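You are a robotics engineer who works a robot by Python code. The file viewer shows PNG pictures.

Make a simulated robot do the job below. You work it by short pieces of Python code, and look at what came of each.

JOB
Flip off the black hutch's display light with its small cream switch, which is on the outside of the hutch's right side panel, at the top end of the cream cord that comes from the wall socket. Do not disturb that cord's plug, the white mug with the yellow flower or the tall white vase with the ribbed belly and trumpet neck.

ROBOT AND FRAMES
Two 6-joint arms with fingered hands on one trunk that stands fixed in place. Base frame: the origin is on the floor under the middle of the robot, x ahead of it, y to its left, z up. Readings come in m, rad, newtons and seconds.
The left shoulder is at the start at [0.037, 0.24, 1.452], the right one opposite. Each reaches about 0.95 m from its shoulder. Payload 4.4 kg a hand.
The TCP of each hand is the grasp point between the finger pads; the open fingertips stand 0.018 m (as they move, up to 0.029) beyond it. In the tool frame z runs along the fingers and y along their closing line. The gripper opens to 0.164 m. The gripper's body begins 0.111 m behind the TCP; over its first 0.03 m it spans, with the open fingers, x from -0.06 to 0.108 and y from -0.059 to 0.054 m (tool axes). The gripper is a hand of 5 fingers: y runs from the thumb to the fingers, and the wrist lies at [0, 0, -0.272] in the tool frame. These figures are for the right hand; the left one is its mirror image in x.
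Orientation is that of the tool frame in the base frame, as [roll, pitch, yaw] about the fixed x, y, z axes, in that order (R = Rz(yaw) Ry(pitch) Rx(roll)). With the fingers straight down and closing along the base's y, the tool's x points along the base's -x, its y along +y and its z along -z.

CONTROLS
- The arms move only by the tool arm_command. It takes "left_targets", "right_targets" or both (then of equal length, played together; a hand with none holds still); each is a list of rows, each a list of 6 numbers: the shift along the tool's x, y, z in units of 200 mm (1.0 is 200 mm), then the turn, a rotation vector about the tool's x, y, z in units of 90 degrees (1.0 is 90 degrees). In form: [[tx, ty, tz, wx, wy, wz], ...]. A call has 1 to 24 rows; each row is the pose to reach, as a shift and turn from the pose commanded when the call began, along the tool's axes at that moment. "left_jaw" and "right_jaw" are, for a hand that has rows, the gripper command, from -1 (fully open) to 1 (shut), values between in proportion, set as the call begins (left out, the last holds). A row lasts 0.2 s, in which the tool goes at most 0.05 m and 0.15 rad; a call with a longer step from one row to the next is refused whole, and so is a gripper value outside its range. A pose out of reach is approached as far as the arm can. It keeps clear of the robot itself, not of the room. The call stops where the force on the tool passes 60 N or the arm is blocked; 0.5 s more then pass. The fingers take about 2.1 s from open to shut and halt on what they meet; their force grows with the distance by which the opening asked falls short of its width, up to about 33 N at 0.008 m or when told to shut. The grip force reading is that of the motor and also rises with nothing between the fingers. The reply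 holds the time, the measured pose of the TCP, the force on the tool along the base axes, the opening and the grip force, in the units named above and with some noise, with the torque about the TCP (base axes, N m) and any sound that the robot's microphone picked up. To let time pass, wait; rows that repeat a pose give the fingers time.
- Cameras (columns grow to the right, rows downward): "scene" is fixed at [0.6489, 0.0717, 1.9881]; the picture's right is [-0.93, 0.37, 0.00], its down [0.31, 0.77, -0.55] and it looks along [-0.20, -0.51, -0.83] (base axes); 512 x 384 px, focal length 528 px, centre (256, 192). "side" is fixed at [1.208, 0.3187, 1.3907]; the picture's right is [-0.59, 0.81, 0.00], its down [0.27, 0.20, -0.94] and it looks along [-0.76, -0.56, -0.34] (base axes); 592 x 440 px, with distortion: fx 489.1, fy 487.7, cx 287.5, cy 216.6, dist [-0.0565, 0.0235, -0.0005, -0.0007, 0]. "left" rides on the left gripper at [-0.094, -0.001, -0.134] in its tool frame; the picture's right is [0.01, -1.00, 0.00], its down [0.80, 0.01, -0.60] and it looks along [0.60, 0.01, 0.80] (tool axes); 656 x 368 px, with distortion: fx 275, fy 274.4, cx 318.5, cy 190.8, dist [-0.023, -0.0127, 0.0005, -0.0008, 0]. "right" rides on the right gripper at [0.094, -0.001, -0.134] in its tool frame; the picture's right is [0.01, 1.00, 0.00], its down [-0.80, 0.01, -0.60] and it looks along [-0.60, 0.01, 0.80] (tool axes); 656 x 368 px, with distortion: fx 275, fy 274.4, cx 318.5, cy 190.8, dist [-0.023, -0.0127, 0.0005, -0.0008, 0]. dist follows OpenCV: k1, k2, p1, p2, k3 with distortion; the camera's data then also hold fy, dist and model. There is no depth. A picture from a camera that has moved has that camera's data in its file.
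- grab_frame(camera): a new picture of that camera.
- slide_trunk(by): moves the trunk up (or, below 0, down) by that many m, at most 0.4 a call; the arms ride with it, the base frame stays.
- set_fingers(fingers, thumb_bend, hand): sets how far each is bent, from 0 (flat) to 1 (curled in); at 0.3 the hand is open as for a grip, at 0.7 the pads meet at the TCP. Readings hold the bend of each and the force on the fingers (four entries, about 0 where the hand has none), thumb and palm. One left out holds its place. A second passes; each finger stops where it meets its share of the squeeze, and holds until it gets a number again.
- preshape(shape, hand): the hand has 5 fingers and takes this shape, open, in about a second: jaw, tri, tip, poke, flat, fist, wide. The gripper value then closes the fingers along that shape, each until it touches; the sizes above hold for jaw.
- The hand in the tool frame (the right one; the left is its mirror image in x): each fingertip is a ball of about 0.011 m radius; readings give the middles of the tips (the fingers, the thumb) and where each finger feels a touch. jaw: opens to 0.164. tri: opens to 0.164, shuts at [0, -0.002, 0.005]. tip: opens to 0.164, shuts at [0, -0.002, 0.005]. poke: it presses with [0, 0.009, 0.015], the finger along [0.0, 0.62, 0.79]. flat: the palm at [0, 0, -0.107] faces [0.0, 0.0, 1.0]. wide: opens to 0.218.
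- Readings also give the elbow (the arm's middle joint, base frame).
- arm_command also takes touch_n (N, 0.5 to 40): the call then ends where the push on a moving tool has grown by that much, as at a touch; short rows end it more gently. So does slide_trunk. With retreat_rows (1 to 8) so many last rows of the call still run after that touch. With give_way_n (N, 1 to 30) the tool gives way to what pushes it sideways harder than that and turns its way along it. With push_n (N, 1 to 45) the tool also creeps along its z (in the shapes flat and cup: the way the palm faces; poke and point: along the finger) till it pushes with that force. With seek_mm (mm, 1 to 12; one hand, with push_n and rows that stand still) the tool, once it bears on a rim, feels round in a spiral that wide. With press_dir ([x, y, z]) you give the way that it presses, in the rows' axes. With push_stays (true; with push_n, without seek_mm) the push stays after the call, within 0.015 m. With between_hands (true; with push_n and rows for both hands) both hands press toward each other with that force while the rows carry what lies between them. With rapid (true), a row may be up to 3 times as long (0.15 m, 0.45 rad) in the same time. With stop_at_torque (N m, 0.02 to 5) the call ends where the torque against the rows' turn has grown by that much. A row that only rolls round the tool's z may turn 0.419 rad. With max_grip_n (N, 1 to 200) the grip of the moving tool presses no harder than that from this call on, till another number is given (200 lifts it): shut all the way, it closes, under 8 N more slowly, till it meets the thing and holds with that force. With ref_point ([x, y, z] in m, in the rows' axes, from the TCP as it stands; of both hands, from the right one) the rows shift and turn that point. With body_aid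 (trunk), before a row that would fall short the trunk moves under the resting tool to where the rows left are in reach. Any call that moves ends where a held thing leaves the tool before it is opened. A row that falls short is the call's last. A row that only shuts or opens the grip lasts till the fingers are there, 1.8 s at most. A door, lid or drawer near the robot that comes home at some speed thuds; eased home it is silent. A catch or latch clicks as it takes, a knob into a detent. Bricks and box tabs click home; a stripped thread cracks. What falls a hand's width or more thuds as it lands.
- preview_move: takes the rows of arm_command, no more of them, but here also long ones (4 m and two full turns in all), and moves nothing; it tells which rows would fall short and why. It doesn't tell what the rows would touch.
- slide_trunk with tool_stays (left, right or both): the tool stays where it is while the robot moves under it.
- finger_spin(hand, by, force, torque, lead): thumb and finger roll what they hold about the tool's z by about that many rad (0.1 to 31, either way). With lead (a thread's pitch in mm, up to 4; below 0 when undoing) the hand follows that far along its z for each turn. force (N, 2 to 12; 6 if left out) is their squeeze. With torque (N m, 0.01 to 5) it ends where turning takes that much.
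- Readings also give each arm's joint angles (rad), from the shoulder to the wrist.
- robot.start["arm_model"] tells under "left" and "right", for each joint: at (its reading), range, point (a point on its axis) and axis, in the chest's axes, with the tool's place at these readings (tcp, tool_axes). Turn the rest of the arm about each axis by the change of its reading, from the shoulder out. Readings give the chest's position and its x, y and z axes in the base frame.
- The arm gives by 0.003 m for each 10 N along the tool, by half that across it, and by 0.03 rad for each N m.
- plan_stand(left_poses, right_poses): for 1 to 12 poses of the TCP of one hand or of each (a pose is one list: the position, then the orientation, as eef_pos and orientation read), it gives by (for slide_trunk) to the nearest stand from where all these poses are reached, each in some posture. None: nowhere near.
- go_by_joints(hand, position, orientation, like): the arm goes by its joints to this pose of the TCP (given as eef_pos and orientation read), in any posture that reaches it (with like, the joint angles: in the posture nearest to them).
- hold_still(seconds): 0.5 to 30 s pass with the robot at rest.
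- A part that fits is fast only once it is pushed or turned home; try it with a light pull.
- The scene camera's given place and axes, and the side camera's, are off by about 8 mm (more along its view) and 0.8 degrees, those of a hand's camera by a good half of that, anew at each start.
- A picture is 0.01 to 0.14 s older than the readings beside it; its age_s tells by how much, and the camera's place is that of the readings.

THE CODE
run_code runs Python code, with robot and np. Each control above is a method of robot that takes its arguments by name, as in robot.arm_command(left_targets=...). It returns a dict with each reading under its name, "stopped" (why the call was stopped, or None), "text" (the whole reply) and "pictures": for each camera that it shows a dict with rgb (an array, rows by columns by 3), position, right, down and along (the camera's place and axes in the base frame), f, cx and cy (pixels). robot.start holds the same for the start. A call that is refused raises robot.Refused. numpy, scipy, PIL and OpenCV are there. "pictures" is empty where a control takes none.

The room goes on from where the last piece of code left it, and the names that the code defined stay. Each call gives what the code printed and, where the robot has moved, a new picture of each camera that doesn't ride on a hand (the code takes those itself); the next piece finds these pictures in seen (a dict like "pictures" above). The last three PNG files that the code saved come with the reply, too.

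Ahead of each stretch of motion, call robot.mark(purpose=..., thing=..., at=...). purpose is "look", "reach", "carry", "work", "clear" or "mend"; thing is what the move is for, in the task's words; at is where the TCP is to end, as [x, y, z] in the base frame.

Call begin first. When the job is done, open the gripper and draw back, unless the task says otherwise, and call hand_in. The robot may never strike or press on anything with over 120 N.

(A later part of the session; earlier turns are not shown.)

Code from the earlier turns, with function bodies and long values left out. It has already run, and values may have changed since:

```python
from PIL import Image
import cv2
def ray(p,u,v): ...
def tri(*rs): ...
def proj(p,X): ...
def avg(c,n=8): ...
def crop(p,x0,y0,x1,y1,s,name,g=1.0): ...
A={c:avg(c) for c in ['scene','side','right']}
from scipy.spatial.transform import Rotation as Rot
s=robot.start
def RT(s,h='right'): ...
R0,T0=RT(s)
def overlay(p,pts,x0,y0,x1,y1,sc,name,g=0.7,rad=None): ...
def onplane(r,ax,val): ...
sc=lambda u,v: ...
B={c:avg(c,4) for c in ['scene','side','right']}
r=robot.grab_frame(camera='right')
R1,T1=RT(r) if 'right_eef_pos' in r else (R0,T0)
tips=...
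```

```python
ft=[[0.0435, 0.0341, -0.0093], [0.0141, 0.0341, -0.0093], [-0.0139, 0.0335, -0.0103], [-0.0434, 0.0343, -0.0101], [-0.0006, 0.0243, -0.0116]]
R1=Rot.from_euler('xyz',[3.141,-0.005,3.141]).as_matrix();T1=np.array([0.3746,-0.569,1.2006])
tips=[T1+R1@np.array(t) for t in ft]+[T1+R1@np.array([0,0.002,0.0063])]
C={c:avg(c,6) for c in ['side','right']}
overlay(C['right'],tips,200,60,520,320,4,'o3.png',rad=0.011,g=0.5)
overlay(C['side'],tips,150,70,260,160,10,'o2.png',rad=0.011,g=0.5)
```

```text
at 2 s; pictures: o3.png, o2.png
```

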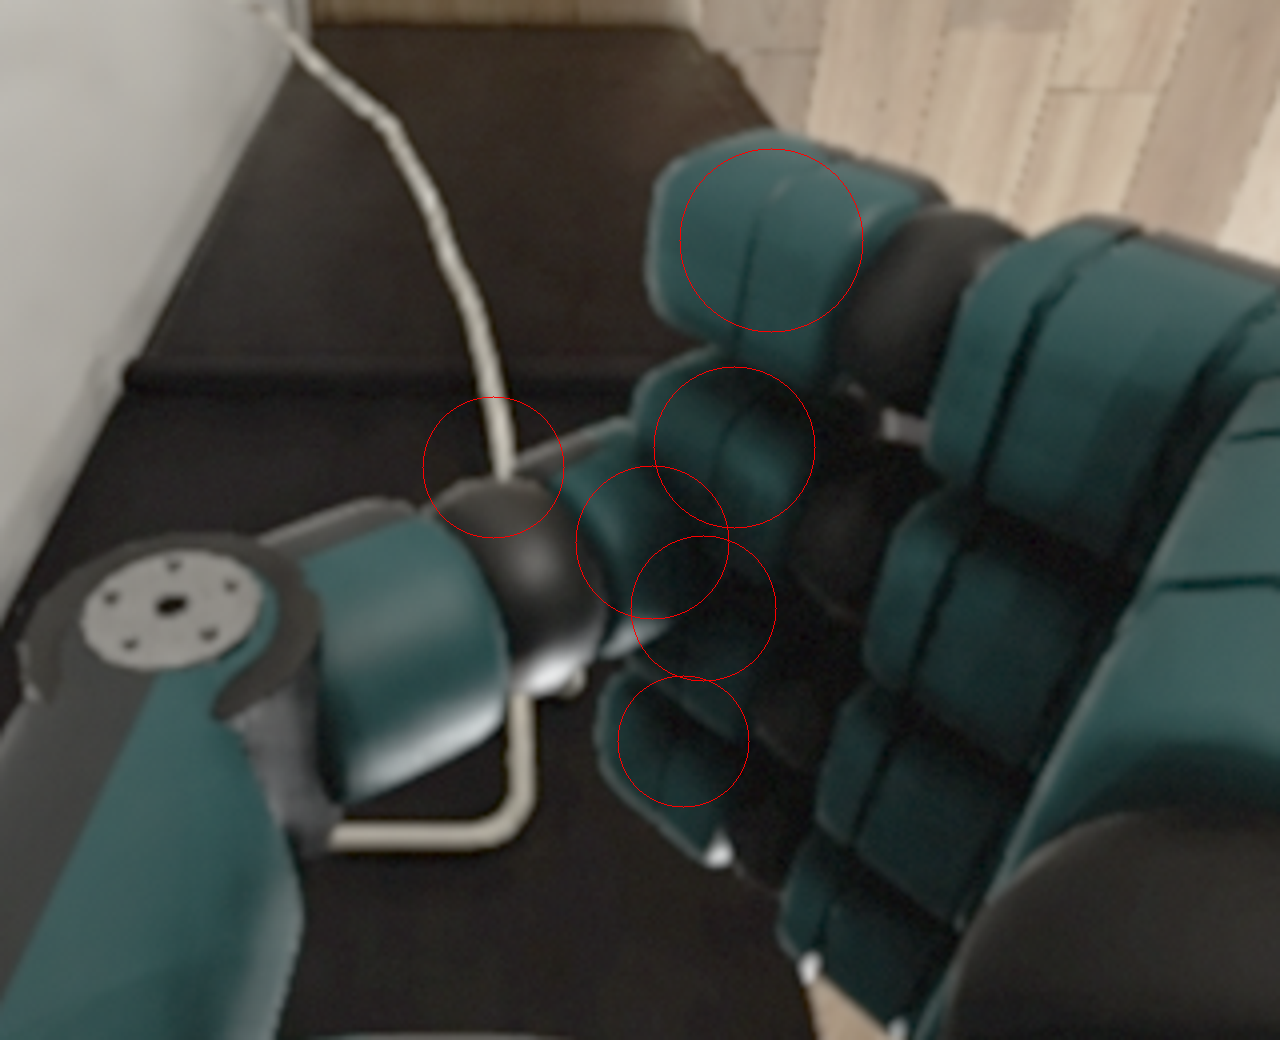

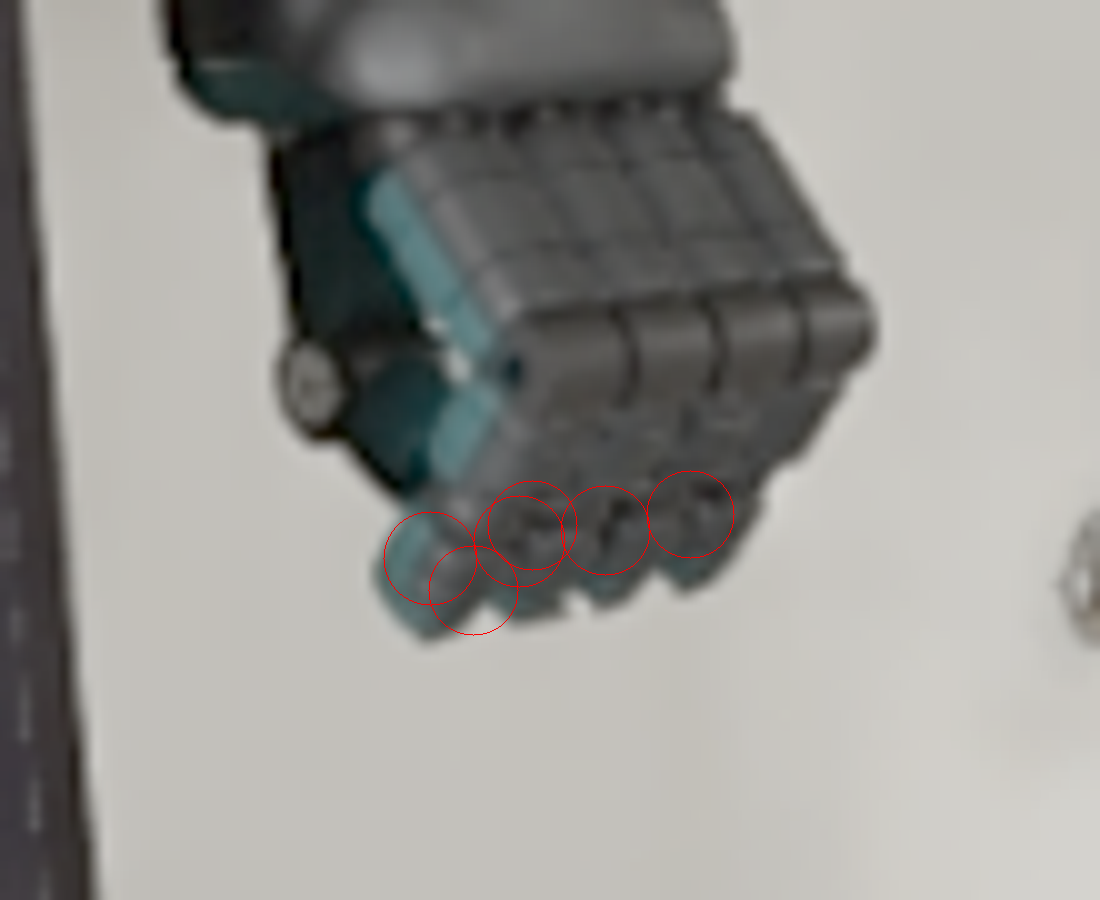

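```python
from scipy.optimize import least_squares
print('rail end',tri(sc(424,27),ray(A['side'],260,127)))
# cord shape
cs=[(199.5,221),(204,229),(211,237),(220,239.5),(231,234),(240,213),(249,190),(255,165),(258,145)]
cr=np.array([(328,192),(325,170),(320,145),(312,120),(297,89),(275,70),(248,50),(225,42),(200,43)],float)
tt=np.linspace(0,len(cr)-1,200);crr=np.c_[np.interp(tt,range(len(cr)),cr[:,0]),np.interp(tt,range(len(cr)),cr[:,1])]
for uv in cs:
    best=min((tri(sc(*uv),ray(A['right'],*q)) for q in crr),key=lambda t:t[1][0])
    print('cord',best[0].round(3),round(best[1][0],4))
M=robot.start['arm_model']['right']
Cp=np.array(robot.start['chest position']);Ca=np.array(robot.start['chest axes']).T
def fk(q):
    R=np.eye(3);t=np.zeros(3);pts=[]
    for i in range(7):
        a=np.array(M['axis'][i]);p=np.array(M['point'][i])
        pts.append(Cp+Ca@(R@p+t))
        if np.linalg.norm(a)>0:
            Ri=Rot.from_rotvec(a/np.linalg.norm(a)*(q[i]-M['at'][i])).as_matrix()
            t=t+R@(p-Ri@p);R=R@Ri
    return Cp+Ca@(R@np.array(M['tcp'])+t),Ca@R@np.array(M['tool_axes']).T,pts
def ik(T,R,q0):
    def f(x):
        q=np.insert(x,2,0);t,r,_=fk(q)
        return np.r_[t-T,0.3*Rot.from_matrix(r@R.T).as_rotvec()]
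    s=least_squares(f,np.delete(q0,2));return np.insert(s.x,2,0),s.cost
Rdown=np.diag([-1.,1,-1])
def Rth(deg): return Rot.from_euler('y',-deg,degrees=True).as_matrix()@Rdown
print(Rth(45).round(3))
q=np.array(M['at'])
for T,th in [((0.3746,-0.569,1.2),0),((0.40,-0.572,1.14),22),((0.425,-0.575,1.075),45),((0.485,-0.585,0.991),45),((0.52,-0.585,0.991),45)]:
    q,c=ik(np.array(T),Rth(th),q);_,_,pts=fk(q)
    print(T,th,q.round(2),round(c,7),'elbow',pts[3].round(3),'wrist',pts[5].round(3))
cmdT=np.array([0.3747,-0.5692,1.2003]);cmdR=Rot.from_euler('xyz',[np.pi,-0.003,np.pi]).as_matrix()
def rows_for(poses):
    return [list(np.r_[cmdR.T@(np.array(T)-cmdT)/0.2,Rot.from_matrix(cmdR.T@R).as_rotvec()/(np.pi/2)]) for T,R in poses]
mid=np.array([0.425,-0.575,1.075])
n=9
ss=[(1-np.cos(np.pi*(i+1)/n))/2*0.6+0.4*(i+1)/n for i in range(n)]
poses1=[(cmdT+(mid-cmdT)*s,Rth(45*s)) for s in ss]
print(robot.preview_move(right_targets=rows_for(poses1+[((0.485,-0.585,0.991),Rth(45)),((0.52,-0.585,0.991),Rth(45))]))['text'])
```

```text
rail end (array([-0.12705924, -0.78019634,  1.11223749]), [np.float64(0.0001008091364717874), np.float64(0.00010080913647182852)])
cord [ 0.556 -0.554  0.939] 0.0001
cord [ 0.548 -0.558  0.889] 0.0
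cord [ 0.46  -0.971  0.087] 0.0001
cord [ 0.507 -0.587  0.76 ] 0.0001
cord [ 0.449 -0.691  0.575] 0.0
cord [ 0.443 -0.601  0.834] 0.0
cord [ 0.421 -0.587  0.946] 0.0002
cord [ 0.411 -0.571  1.061] 0.0001
cord [ 0.406 -0.564  1.136] 0.0
[[-0.707  0.     0.707]
 [ 0.     1.     0.   ]
 [-0.707  0.    -0.707]]
(0.3746, -0.569, 1.2) 0 [-0.03  1.69  0.    1.75 -1.46  1.52  1.74] 0.0 elbow [ 0.048 -0.595  1.484] wrist [ 0.375 -0.569  1.472]
(0.4, -0.572, 1.14) 22 [-0.5   1.93  0.    1.84 -1.4   0.67  1.76] 0.0003159 elbow [ 0.046 -0.579  1.554] wrist [ 0.327 -0.571  1.385]
(0.425, -0.575, 1.075) 45 [-0.7   1.64  0.    1.92 -2.53  0.19  2.54] 0.0 elbow [-0.022 -0.595  1.473] wrist [ 0.233 -0.575  1.267]
(0.485, -0.585, 0.991) 45 [-0.26  1.05  0.    1.63 -2.06  0.57  1.52] 0.0 elbow [-0.022 -0.549  1.269] wrist [ 0.293 -0.585  1.183]
(0.52, -0.585, 0.991) 45 [-0.14  0.99  0.    1.54 -2.07  0.64  1.47] 0.0 elbow [ 0.01  -0.539  1.248] wrist [ 0.328 -0.585  1.183]
right hand would fall short: row 1, 2, 3, 4, 5, 6, 7, 8, 9, 10 (row 1: the arm can't take that pose from this posture; short by 0.007 m and 0.052 rad; another posture of the arm reaches the last pose; with body_aid the robot looks for a place from which the rows are in reach)
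right fingertips at the last pose, as now bent (base frame): [[0.476, -0.549, 0.972], [0.497, -0.549, 0.993], [0.516, -0.549, 1.013], [0.537, -0.549, 1.033], [0.505, -0.559, 1.004]]
at 2 s; pictures: scene, side
```

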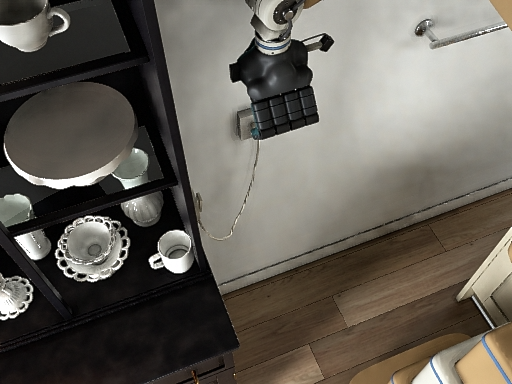

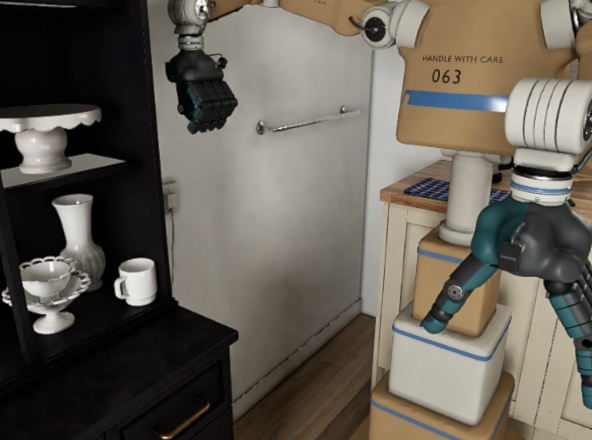

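```python
lo=np.array([r_[0] for r_ in M['range']]);hi=np.array([r_[1] for r_ in M['range']])
rng=np.random.default_rng(0)
def allik(T,R,n=40):
    out=[]
    for i in range(n):
        q,c=ik(np.array(T),R,rng.uniform(lo,hi))
        q=(q+np.pi)%(2*np.pi)-np.pi
        if c<1e-8 and np.all(q>=lo-1e-6) and np.all(q<=hi+1e-6) and not any(np.abs(q-o).max()<0.02 for o in out): out.append(q)
    return out
for th in [30,35,45,60]:
    R=Rth(th);T=np.array([0.535,-0.551,1.029])-R@np.array(ft[3])
    for q in allik(T,R):
        _,_,pts=fk(q);print(th,T.round(3),q.round(2),'elbow',pts[3].round(3))
def track(poses,q):
    for T,R in poses:
        q,c=ik(np.array(T),R,q);_,_,pts=fk(q)
        print(np.round(T,3),q.round(2),'%.1e'%c,'elbow',pts[3].round(3),'wrist',pts[5].round(3))
n=12
end=np.array([0.485,-0.585,0.991])
poses=[(cmdT+(end-cmdT)*(i+1)/n,Rth(45*((i+1)/n)**2)) for i in range(n)]
track(poses,np.array(M['at']))
print(robot.preview_move(right_targets=rows_for(poses))['text'])
```

```text
30 [ 0.502 -0.585  0.999] [-0.03  1.04  0.    1.54  1.06 -1.01 -1.61] elbow [ 0.042 -0.548  1.264]
30 [ 0.502 -0.585  0.999] [-0.03  1.04  0.    1.54 -2.08  1.01  1.53] elbow [ 0.042 -0.548  1.263]
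35 [ 0.505 -0.585  0.996] [-0.08  1.04  0.    1.56 -2.08  0.87  1.53] elbow [ 0.026 -0.548  1.262]
35 [ 0.505 -0.585  0.996] [-0.08  1.04  0.    1.56  1.06 -0.87 -1.61] elbow [ 0.027 -0.548  1.262]
45 [ 0.511 -0.585  0.991] [-0.17  1.    0.    1.56  1.08 -0.62 -1.66] elbow [ 0.002 -0.542  1.253]
45 [ 0.511 -0.585  0.991] [-0.17  1.    0.    1.56 -2.07  0.62  1.48] elbow [ 0.002 -0.542  1.253]
60 [ 0.522 -0.585  0.986] [-0.22  0.9   0.    1.49 -1.81  0.29  1.11] elbow [-0.018 -0.519  1.224]
60 [ 0.522 -0.585  0.986] [-0.22  0.9   0.    1.49  1.34 -0.29 -2.04] elbow [-0.018 -0.52   1.224]
[ 0.384 -0.571  1.183] [ 0.04  1.56  0.    1.73 -1.57  1.61  1.74] 4.5e-28 elbow [ 0.056 -0.596  1.442] wrist [ 0.382 -0.57   1.455]
[ 0.393 -0.572  1.165] [ 0.07  1.48  0.    1.72 -1.65  1.63  1.73] 9.1e-21 elbow [ 0.061 -0.595  1.415] wrist [ 0.387 -0.572  1.437]
[ 0.402 -0.573  1.148] [ 0.07  1.43  0.    1.7  -1.71  1.61  1.72] 4.2e-24 elbow [ 0.063 -0.592  1.396] wrist [ 0.389 -0.573  1.42 ]
[ 0.411 -0.574  1.131] [ 0.06  1.39  0.    1.7  -1.76  1.56  1.71] 1.9e-24 elbow [ 0.061 -0.59   1.382] wrist [ 0.388 -0.574  1.402]
[ 0.421 -0.576  1.113] [ 0.03  1.36  0.    1.7  -1.79  1.49  1.7 ] 2.3e-22 elbow [ 0.056 -0.589  1.371] wrist [ 0.384 -0.576  1.383]
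[ 0.43  -0.577  1.096] [-0.01  1.34  0.    1.7  -1.83  1.4   1.7 ] 4.0e-21 elbow [ 0.049 -0.587  1.362] wrist [ 0.377 -0.577  1.362]
[ 0.439 -0.578  1.078] [-0.05  1.32  0.    1.7  -1.86  1.29  1.69] 4.7e-20 elbow [ 0.04  -0.586  1.353] wrist [ 0.367 -0.578  1.341]
[ 0.448 -0.58   1.061] [-0.1   1.29  0.    1.71 -1.9   1.17  1.68] 4.5e-19 elbow [ 0.029 -0.584  1.344] wrist [ 0.355 -0.58   1.316]
[ 0.457 -0.581  1.043] [-0.15  1.26  0.    1.71 -1.94  1.03  1.67] 3.2e-18 elbow [ 0.016 -0.58   1.332] wrist [ 0.341 -0.581  1.289]
[ 0.467 -0.582  1.026] [-0.2   1.2   0.    1.7  -1.99  0.88  1.65] 1.5e-17 elbow [ 0.003 -0.574  1.316] wrist [ 0.326 -0.582  1.258]
[ 0.476 -0.584  1.008] [-0.23  1.14  0.    1.67 -2.04  0.73  1.61] 2.9e-17 elbow [-0.01  -0.564  1.295] wrist [ 0.309 -0.584  1.223]
[ 0.485 -0.585  0.991] [-0.26  1.05  0.    1.63 -2.06  0.57  1.52] 7.2e-17 elbow [-0.022 -0.549  1.269] wrist [ 0.293 -0.585  1.183]
every row is in reach
right fingertips at the last pose, as now bent (base frame): [[0.441, -0.549, 0.972], [0.462, -0.549, 0.993], [0.481, -0.549, 1.012], [0.502, -0.549, 1.033], [0.47, -0.559, 1.004]]
at 2 s; pictures: scene, side
```

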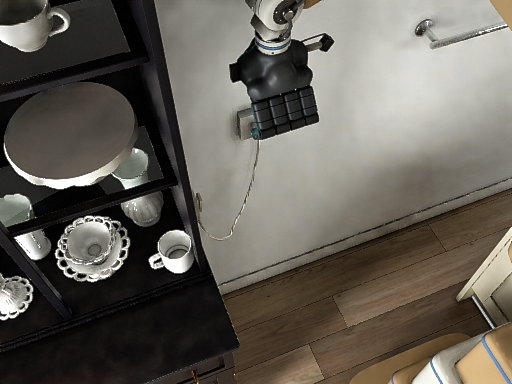

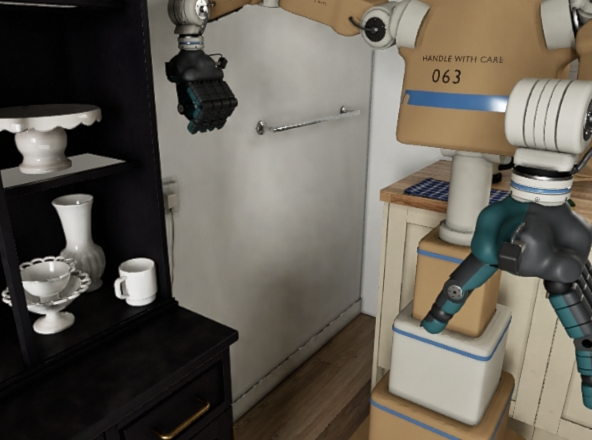

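```python
Tpre=np.array([0.455,-0.573,0.994]);Rpre=Rth(45)
qe,c=ik(Tpre,Rpre,np.array([-0.26,1.05,0,1.63,-2.06,0.57,1.52]));print(qe,c)
q0=np.array([-0.216,1.913,0.0,1.773,-1.271,1.299,1.703])
box=np.array([[x,y,z] for x in(-0.064,0.064) for y in(-0.059,0.087) for z in(-0.173,0.01)]+[[0.108,0,-0.134]])
for s_ in np.linspace(0,1,11):
    t,R,pts=fk(q0+(qe-q0)*s_)
    b=t+box@R.T
    print(round(s_,1),t.round(3),'z',R[:,2].round(2),'min',b.min(0).round(3),'max',b.max(0).round(3),'elb',pts[3].round(3),'wr',pts[5].round(3))
print('elbow-up branch')
q=q0.copy();N=120
for i in range(N):
    s_=(i+1)/N
    q,c=ik(cmdT+(Tpre-cmdT)*s_,Rth(45*s_**2),q)
    if i%10==9: print(round(s_,2),q.round(2),'%.0e'%c,fk(q)[2][3].round(3))
```

```text
[-0.36772483  1.10131777  0.          1.72889054 -2.11617022  0.50714399
  1.63876888] 2.648999807501886e-18
0.0 [ 0.367 -0.566  1.205] z [ 0. -0. -1.] min [ 0.258 -0.625  1.195] max [ 0.431 -0.479  1.379] elb [ 0.048 -0.578  1.556] wr [ 0.366 -0.566  1.477]
0.1 [ 0.381 -0.575  1.178] z [ 0.08  0.01 -1.  ] min [ 0.263 -0.635  1.162] max [ 0.446 -0.487  1.356] elb [ 0.042 -0.587  1.529] wr [ 0.359 -0.576  1.449]
0.2 [ 0.395 -0.581  1.151] z [ 0.16  0.01 -0.99] min [ 0.267 -0.643  1.13 ] max [ 0.46  -0.494  1.333] elb [ 0.034 -0.593  1.502] wr [ 0.351 -0.584  1.42 ]
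0.3 [ 0.408 -0.586  1.126] z [ 0.24  0.02 -0.97] min [ 0.271 -0.648  1.1  ] max [ 0.473 -0.499  1.311] elb [ 0.026 -0.596  1.474] wr [ 0.342 -0.591  1.39 ]
0.4 [ 0.419 -0.589  1.102] z [ 0.32  0.02 -0.95] min [ 0.274 -0.652  1.071] max [ 0.484 -0.502  1.288] elb [ 0.017 -0.598  1.446] wr [ 0.333 -0.595  1.36 ]
0.5 [ 0.429 -0.591  1.08 ] z [ 0.39  0.02 -0.92] min [ 0.277 -0.654  1.045] max [ 0.492 -0.504  1.266] elb [ 0.007 -0.597  1.419] wr [ 0.322 -0.597  1.33 ]
0.6 [ 0.437 -0.591  1.059] z [ 0.46  0.02 -0.89] min [ 0.279 -0.653  1.02 ] max [ 0.499 -0.504  1.244] elb [-0.003 -0.593  1.392] wr [ 0.311 -0.596  1.3  ]
0.7 [ 0.444 -0.589  1.04 ] z [ 0.53  0.02 -0.85] min [ 0.281 -0.651  0.997] max [ 0.504 -0.502  1.222] elb [-0.014 -0.588  1.365] wr [ 0.3   -0.594  1.271]
0.8 [ 0.449 -0.585  1.023] z [ 0.59  0.01 -0.8 ] min [ 0.283 -0.647  0.976] max [ 0.507 -0.498  1.201] elb [-0.025 -0.579  1.339] wr [ 0.288 -0.589  1.242]
0.9 [ 0.453 -0.58   1.008] z [ 0.65  0.01 -0.76] min [ 0.284 -0.64   0.958] max [ 0.508 -0.493  1.181] elb [-0.036 -0.569  1.314] wr [ 0.275 -0.582  1.214]
1.0 [ 0.455 -0.573  0.994] z [ 0.71 -0.   -0.71] min [ 0.284 -0.632  0.942] max [ 0.507 -0.486  1.162] elb [-0.048 -0.556  1.29 ] wr [ 0.263 -0.573  1.186]
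elbow-up branch
0.08 [ 0.02  1.58  0.    1.74 -1.56  1.58  1.75] 7e-19 [ 0.053 -0.597  1.448]
0.17 [ 0.04  1.52  0.    1.73 -1.62  1.59  1.74] 1e-21 [ 0.056 -0.596  1.425]
0.25 [ 0.03  1.47  0.    1.73 -1.67  1.56  1.74] 1e-20 [ 0.055 -0.595  1.41 ]
0.33 [ 0.    1.44  0.    1.74 -1.71  1.51  1.74] 6e-20 [ 0.051 -0.594  1.399]
0.42 [-0.04  1.42  0.    1.75 -1.74  1.43  1.73] 2e-19 [ 0.044 -0.593  1.391]
0.5 [-0.08  1.41  0.    1.76 -1.77  1.33  1.73] 9e-19 [ 0.035 -0.593  1.385]
0.58 [-0.14  1.4   0.    1.77 -1.81  1.21  1.74] 3e-18 [ 0.025 -0.592  1.38 ]
0.67 [-0.2   1.37  0.    1.78 -1.86  1.08  1.74] 1e-17 [ 0.012 -0.591  1.372]
0.75 [-0.26  1.34  0.    1.79 -1.92  0.94  1.74] 3e-17 [-1.000e-03 -5.880e-01  1.361e+00]
0.83 [-0.31  1.28  0.    1.79 -1.99  0.8   1.74] 5e-17 [-0.016 -0.582  1.344]
0.92 [-0.34  1.2   0.    1.77 -2.07  0.66  1.71] 5e-17 [-0.033 -0.572  1.32 ]
1.0 [-0.37  1.1   0.    1.73 -2.12  0.51  1.64] 5e-31 [-0.048 -0.556  1.29 ]
at 2 s; pictures: none, as the robot has not moved
```

```python
robot.mark(purpose='reach',thing='small cream switch',at=list(Tpre))
r=robot.go_by_joints(hand='right',position=[float(v) for v in Tpre],orientation=[float(v) for v in Rot.from_matrix(Rpre).as_euler('xyz')],like=[float(v) for v in qe])
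print('\n'.join(l for l in r['text'].split('\n') if not l.startswith('left')))
D={c:avg(c,6) for c in ['scene','side','right']}
R2,T2=RT(r)
ft2=r['right_fingertips']
tips=[T2+R2@np.array(t) for t in ft2]
corners=[[0.5433,-0.5407,1.0379],[0.5439,-0.5654,1.0364],[0.5488,-0.5409,0.9941]]
overlay(D['right'],corners+tips,250,160,430,330,6,'r.png',g=0.6)
crop(D['scene'],170,130,300,260,8,'sc.png',0.7)
crop(D['right'],0,0,656,368,2,'rf.png',0.6)
print(np.round(tips,4))
```

```text
clock: 4.8
right_eef_pos: [0.4551, -0.5727, 0.9936]
right_orientation: [3.141, 0.786, -3.14]
right_ft_force: [-0.9, -0.1, 1.1]
right_torque: [0.04, 0.02, -0.01]
right_grip_width: 0.0
right_grip_force: 0.0
right_shape: poke
right_bend: [0.74, 0.7]
right_finger forces: [0.0, 0.0, 0.0, 0.0, 0.0, 0.0]
right_fingertips: [[0.0427, 0.0153, -0.0262], [0.0145, 0.0147, -0.0262], [-0.0142, 0.0148, -0.026], [-0.043, 0.0147, -0.0262], [-0.0002, 0.0063, -0.0014]]
right_joint angles: [-0.396, 1.126, 0.0, 1.754, -2.128, 0.483, 1.672]
right_elbow: [-0.0513, -0.558, 1.2988]
trunk travel left (down, up): [-0.696, 0.046]
chest position: [0.0075, -0.0028, 1.4426]
chest axes: [[1.0, 0.0, -0.0058], [0.0, 1.0, 0.0024], [0.0058, -0.0024, 1.0]]
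[[ 0.4064 -0.5575  0.9819]
 [ 0.4263 -0.5581  1.0019]
 [ 0.4467 -0.5579  1.022 ]
 [ 0.4669 -0.558   1.0425]
 [ 0.4542 -0.5664  0.9947]]
at 5 s; pictures: scene, side, r.png, sc.png, rf.png
```

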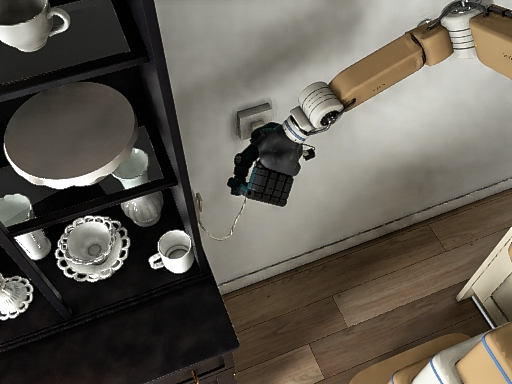

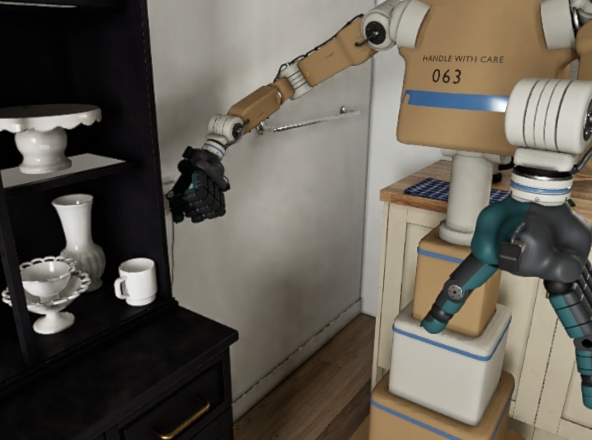

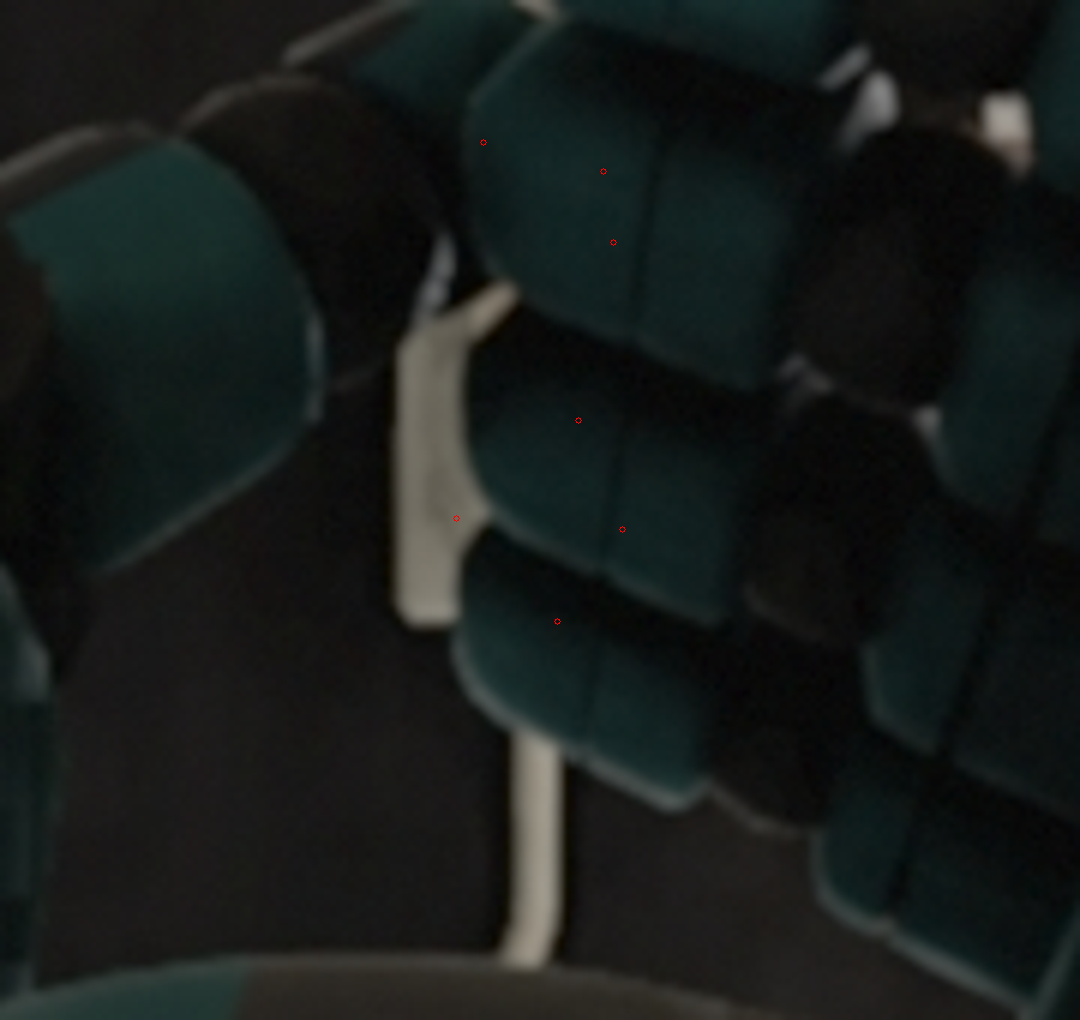

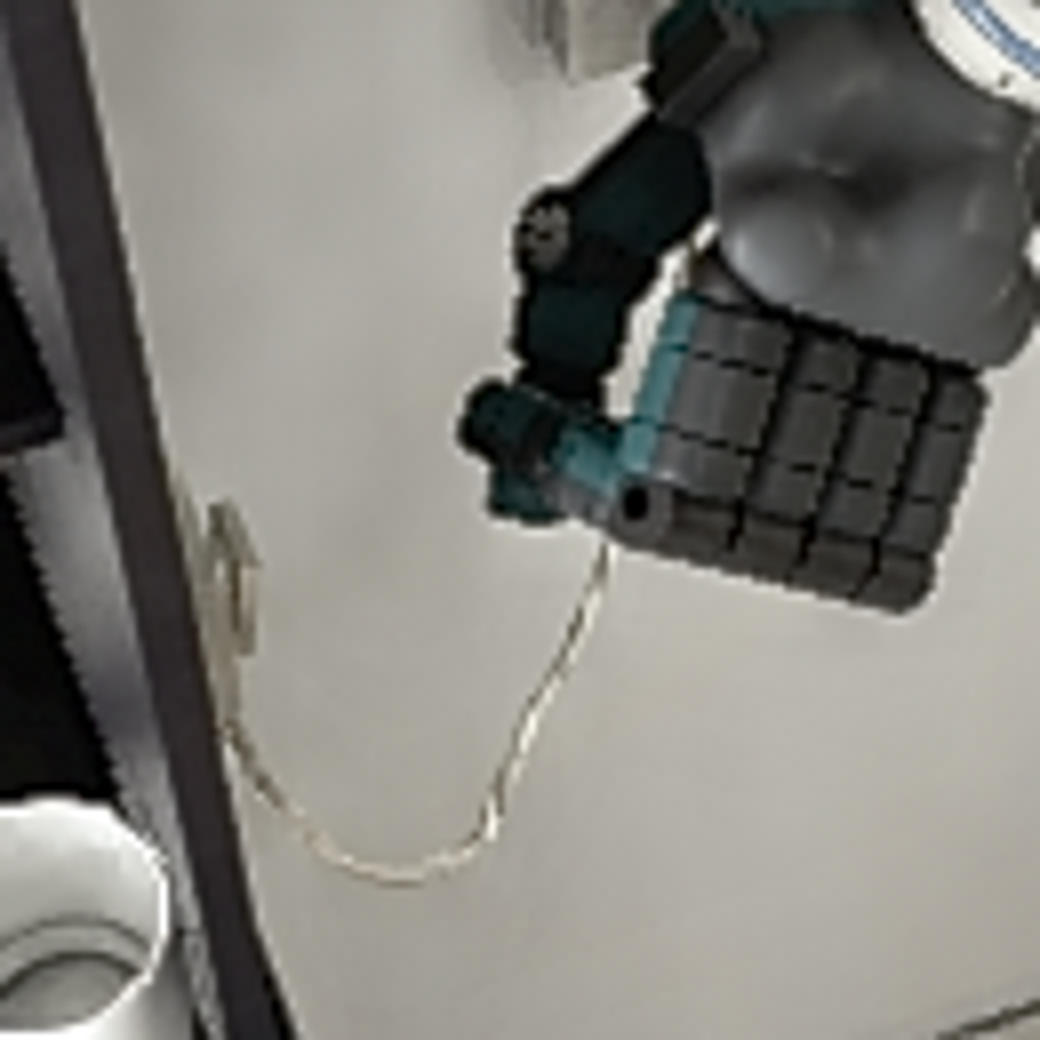

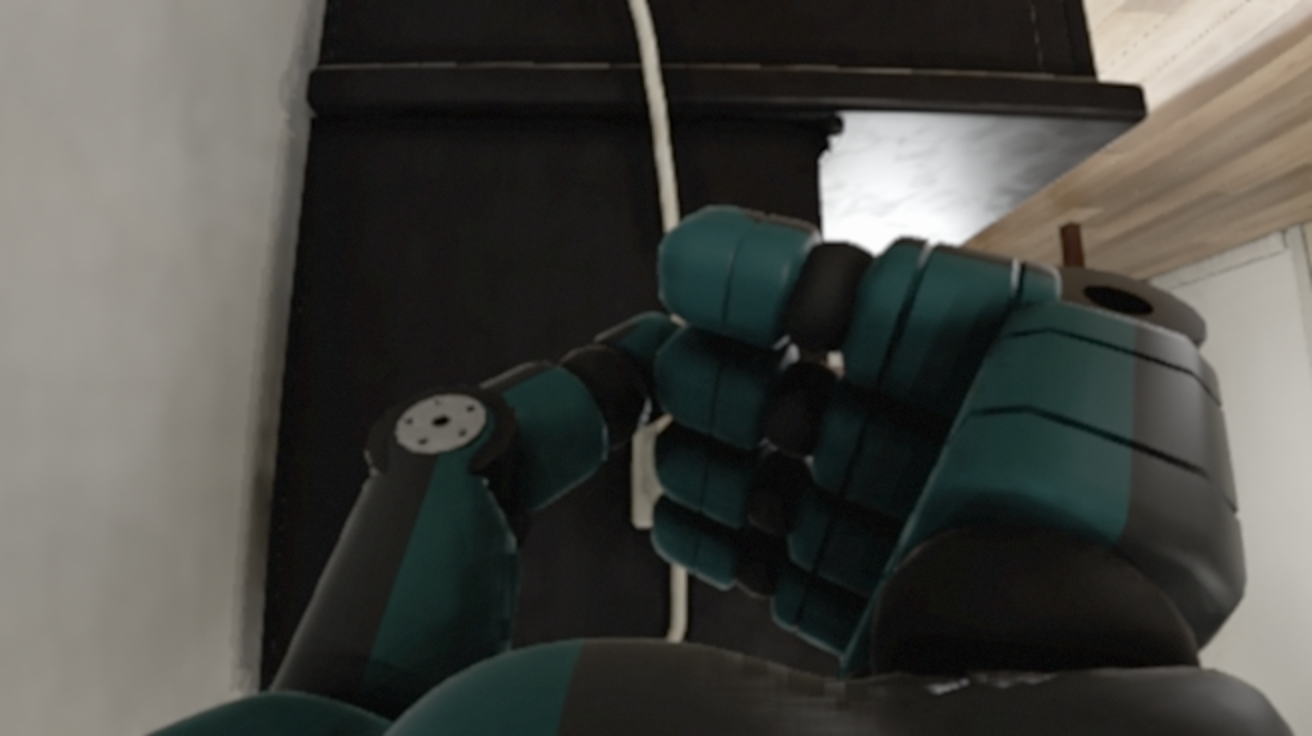

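```python
print('housing top-left',tri(ray(A['right'],313.4,225.9),ray(D['right'],315.3,264.2)))
print('corner tip in scene',proj(D['scene'],tips[3]),'thumb',proj(D['scene'],tips[4]))
class_=dict(D['scene']);class_['cx']=256+6.3;class_['cy']=192-0.5
overlay(class_,tips+corners,185,160,265,225,14,'sc.png',g=0.45,rad=0.011)
crop(D['right'],305,200,345,275,14,'r.png',1.0)
H=tri(ray(A['right'],313.4,225.9),ray(D['right'],315.3,264.2))[0]
print('housing top-right',onplane(ray(A['right'],345.4,225.9),0,H[0]))
print('housing bottom',onplane(ray(A['right'],314.5,194.6),0,H[0]),onplane(ray(A['right'],342.2,194.6),0,H[0]))
print('housing back',onplane(ray(A['right'],330,233.1),2,H[2]))
for dx in(0.008,0.011,0.014):
    print(dx,'rocker top',onplane(ray(A['right'],329.3,212.7),0,H[0]-dx),'bottom',onplane(ray(A['right'],328.5,196.6),0,H[0]-dx+0.0056))
```

```text
housing top-left (array([ 0.55333349, -0.57474777,  1.05369121]), [np.float64(0.00027167908773986646), np.float64(0.00027167908773989)])
corner tip in scene [226.90561929 182.67984099] thumb [231.8752389 190.1255879]
housing top-right [ 0.55333349 -0.52987336  1.05327001]
housing bottom [ 0.55333349 -0.57423303  0.98105881] [ 0.55333349 -0.52928284  0.98047965]
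housing back [ 0.56743871 -0.55112485  1.05369121]
0.008 rocker top [ 0.54533349 -0.55226866  1.03439484] bottom [ 0.55093349 -0.55187291  0.98914953]
0.011 rocker top [ 0.54233349 -0.55248352  1.03782124] bottom [ 0.54793349 -0.55208771  0.99300995]
0.014 rocker top [ 0.53933349 -0.55269838  1.04124764] bottom [ 0.54493349 -0.55230251  0.99687037]
at 5 s; pictures: sc.png, r.png
```

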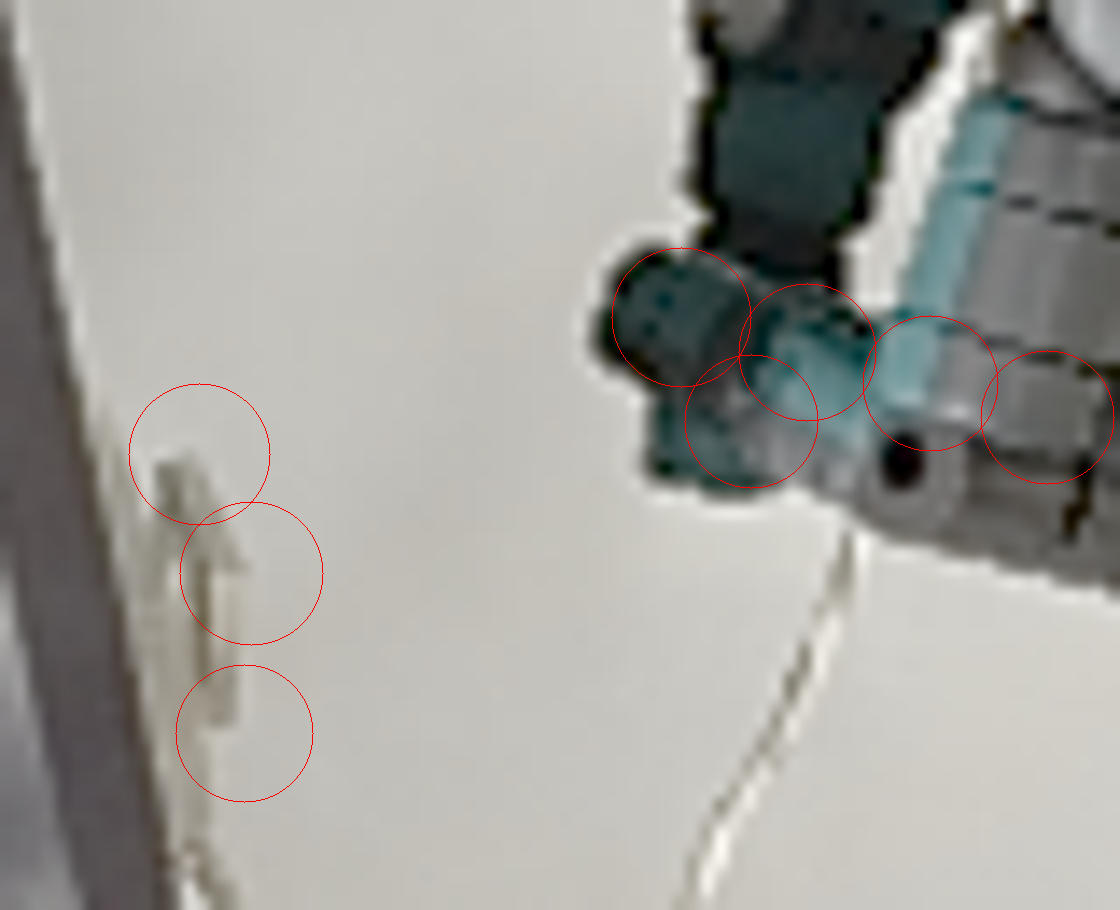

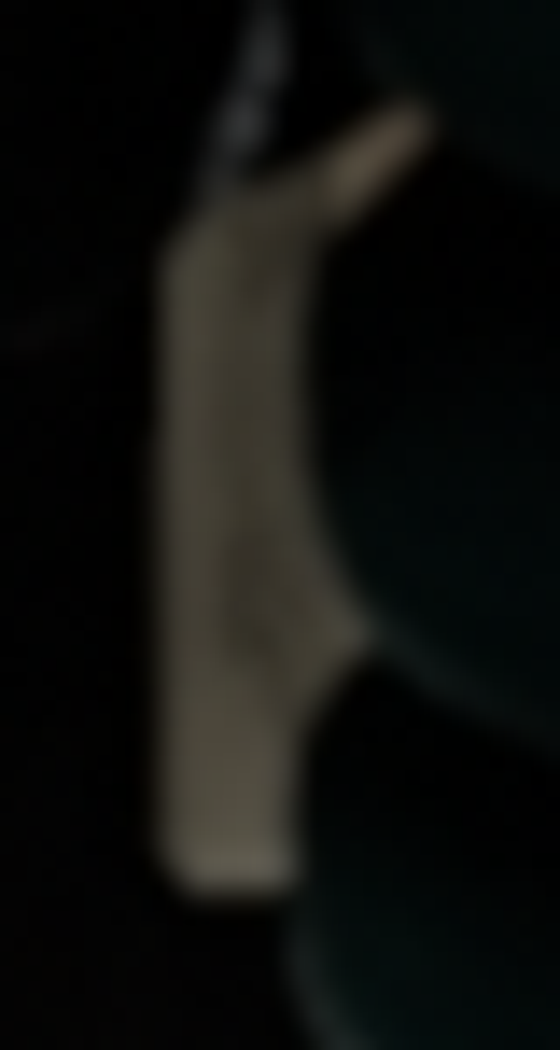

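```python
from scipy.spatial.transform import Slerp
cmdT=Tpre.copy();cmdR=Rpre.copy()
def show(r): print('\n'.join(l for l in r['text'].split('\n') if not l.startswith(('left','trunk','chest'))))
def line(T,R,n):
    sl=Slerp([0,1],Rot.from_matrix([cmdR,R]))
    ss=[0.6*(1-np.cos(np.pi*(i+1)/n))/2+0.4*(i+1)/n for i in range(n)]
    return [(cmdT+(np.array(T)-cmdT)*s,sl(min(s,1)).as_matrix()) for s in ss]
Rp=Rth(35)
Tn=np.array([0.518,-0.551,1.031])-Rp@np.array(ft2[3])
print(Tn)
rows=rows_for(line(Tn,Rp,5))
pv=robot.preview_move(right_targets=rows);print(pv['text'])
assert 'every row is in reach' in pv['text']
robot.mark(purpose='reach',thing='small cream switch',at=[float(v) for v in Tn])
r=robot.arm_command(right_targets=rows)
show(r)
cmdT=Tn.copy();cmdR=Rp.copy()
E={c:avg(c,6) for c in ['scene','side','right']}
R3,T3=RT(r);ft3=r['right_fingertips']
tips=[T3+R3@np.array(t) for t in ft3];print(np.round(tips,4))
rk=[[0.5425,-0.540,1.038],[0.5425,-0.565,1.038],[0.548,-0.540,0.994],[0.548,-0.565,0.994],H]
overlay(E['right'],rk+tips,250,160,430,330,6,'r.png',g=0.6)
crop(E['scene'],180,160,260,230,14,'sc.png',0.6)
```

```text
[ 0.49780416 -0.5657      0.98487443]
every row is in reach
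right fingertips at the last pose, as now bent (base frame): [[0.448, -0.551, 0.981], [0.471, -0.551, 0.998], [0.494, -0.551, 1.014], [0.518, -0.551, 1.031], [0.497, -0.56, 0.986]]
clock: 7.1
right_eef_pos: [0.4978, -0.5658, 0.9844]
right_orientation: [3.135, 0.614, 3.138]
right_ft_force: [0.3, 0.2, -0.3]
right_torque: [-0.03, -0.01, -0.01]
right_grip_width: 0.0
right_grip_force: 0.2
right_shape: poke
right_bend: [0.77, 0.7]
right_finger forces: [0.0, 0.1, 0.1, 0.1, 0.1, 0.1]
right_fingertips: [[0.0434, 0.0101, -0.032], [0.0142, 0.0092, -0.0317], [-0.0141, 0.0098, -0.0321], [-0.0426, 0.0101, -0.0323], [-0.0001, -0.0005, 0.0032]]
right_joint angles: [-0.141, 1.025, 0.0, 1.648, -2.138, 0.857, 1.602]
right_elbow: [0.0114, -0.5453, 1.2598]
right joints allow a turn about the tool's z of: [1.396, -4.538]
[[ 0.4439 -0.5557  0.9856]
 [ 0.4679 -0.5567  1.0022]
 [ 0.4908 -0.5562  1.0188]
 [ 0.514  -0.556   1.0354]
 [ 0.4997 -0.5663  0.9818]]
at 7 s; pictures: scene, side, r.png, sc.png
```

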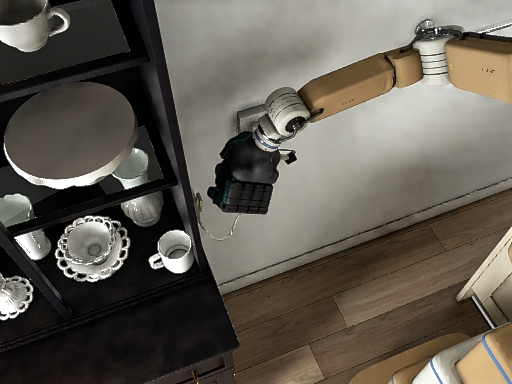

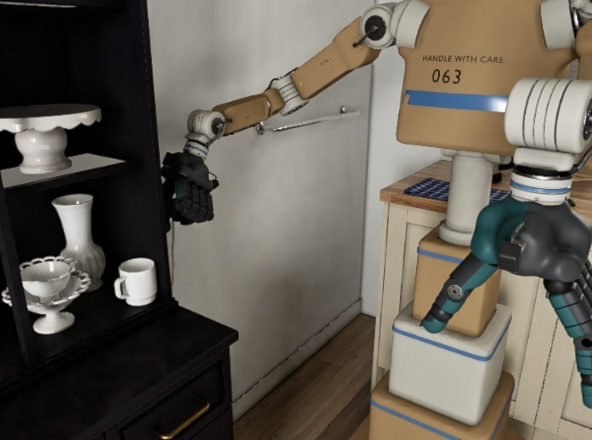

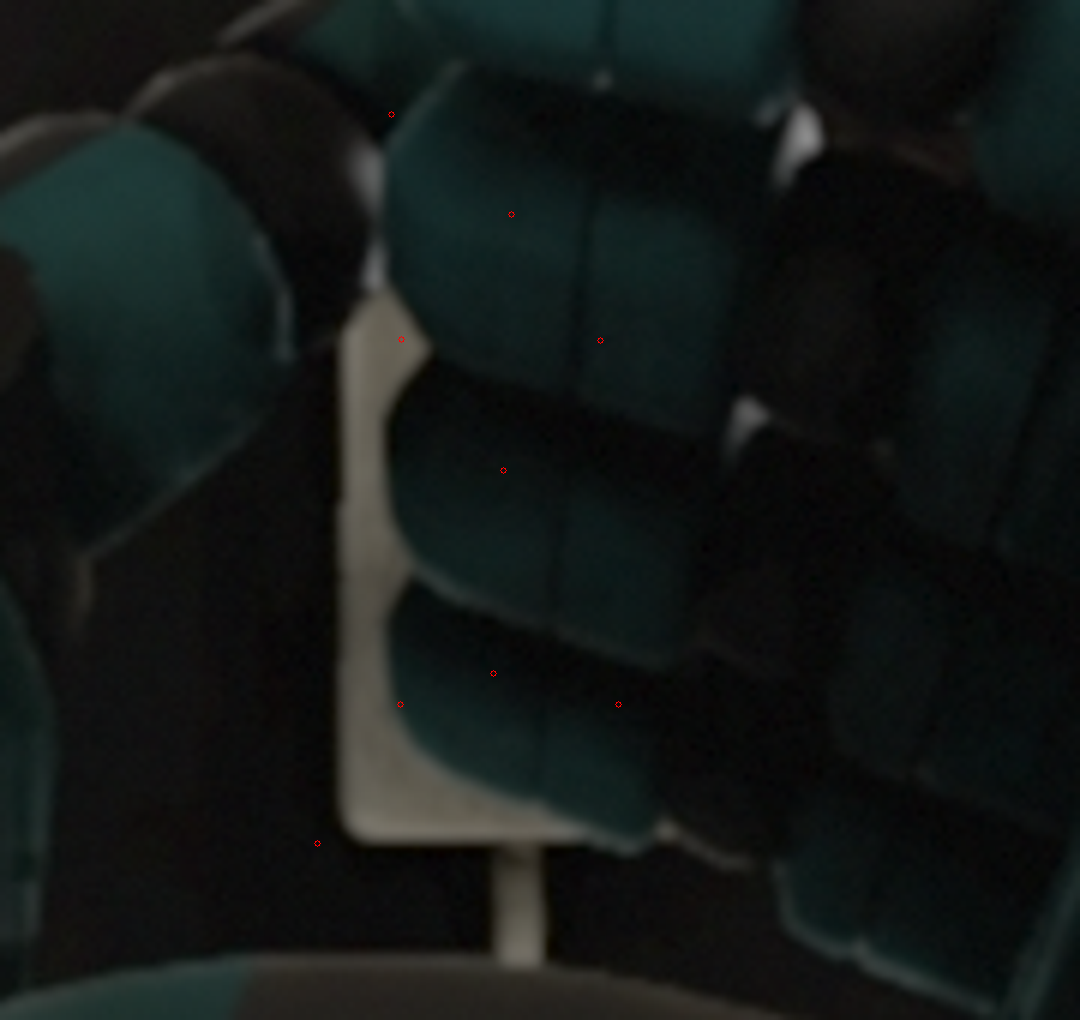

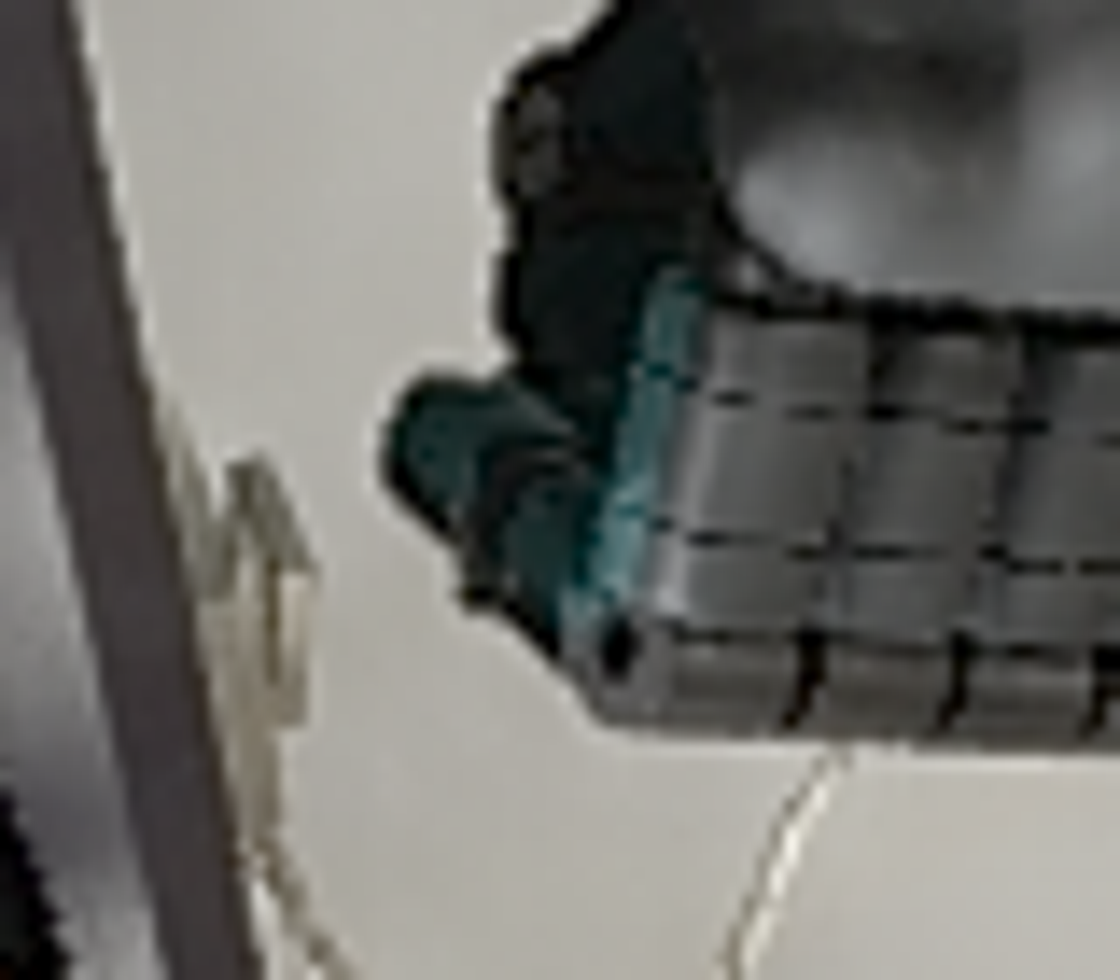

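```python
corr=np.array([0,0.0055,-0.0055])
poses=[(cmdT+corr*f+np.array([dx,0,0]),Rp) for f,dx in [(0.4,0.003),(0.8,0.007),(1,0.010)]]
poses+=[(cmdT+corr+np.array([0.010+0.0011*(i+1),0,0]),Rp) for i in range(18)]
robot.mark(purpose='work',thing='small cream switch',at=[float(v) for v in cmdT+corr+np.array([0.023,0,0])])
r=robot.arm_command(right_targets=rows_for(poses),touch_n=7)
show(r);print(r['stopped'])
F={c:avg(c,6) for c in ['scene','side','right']}
R4,T4=RT(r);ft4=r['right_fingertips']
tips=[T4+R4@np.array(t) for t in ft4];print(np.round(tips,4))
overlay(F['right'],rk+tips,250,160,430,330,6,'r.png',g=0.6)
crop(F['scene'],180,160,260,230,14,'sc.png',0.6)
```

```text
clock: 10.7
right_eef_pos: [0.5169, -0.5605, 0.9782]
right_orientation: [-3.141, 0.615, -3.139]
right_ft_force: [-2.6, 0.5, 0.3]
right_torque: [-0.01, -0.14, 0.02]
right_grip_width: 0.0
right_grip_force: 0.1
right_shape: poke
right_bend: [0.77, 0.7]
right_finger forces: [0.1, 0.1, 0.0, 2.8, 0.1, 0.0]
right_fingertips: [[0.0432, 0.0089, -0.0328], [0.0132, 0.009, -0.0313], [-0.0141, 0.0087, -0.0322], [-0.0427, 0.009, -0.0323], [-0.0001, -0.0005, 0.0032]]
right_touch: [-, -, -, [-0.0487, 0.0032, -0.0212], -]
right_joint angles: [-0.075, 0.963, 0.0, 1.6, -2.18, 0.892, 1.569]
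right_elbow: [0.0292, -0.5339, 1.2411]
right joints allow a turn about the tool's z of: [1.396, -4.538]
heard: click
stopped in row 16 (right hand): the force on the tool changed by as much as was asked; the commanded pose now lies on the row's line, as far along as the tool got
stopped in row 16 (right hand): the force on the tool changed by as much as was asked; the commanded pose now lies on the row's line, as far along as the tool got
[[ 0.4627 -0.5517  0.9801]
 [ 0.488  -0.5516  0.9961]
 [ 0.5098 -0.5518  1.0126]
 [ 0.5331 -0.5514  1.0292]
 [ 0.5188 -0.561   0.9756]]
at 11 s; pictures: scene, side, r.png, sc.png
```

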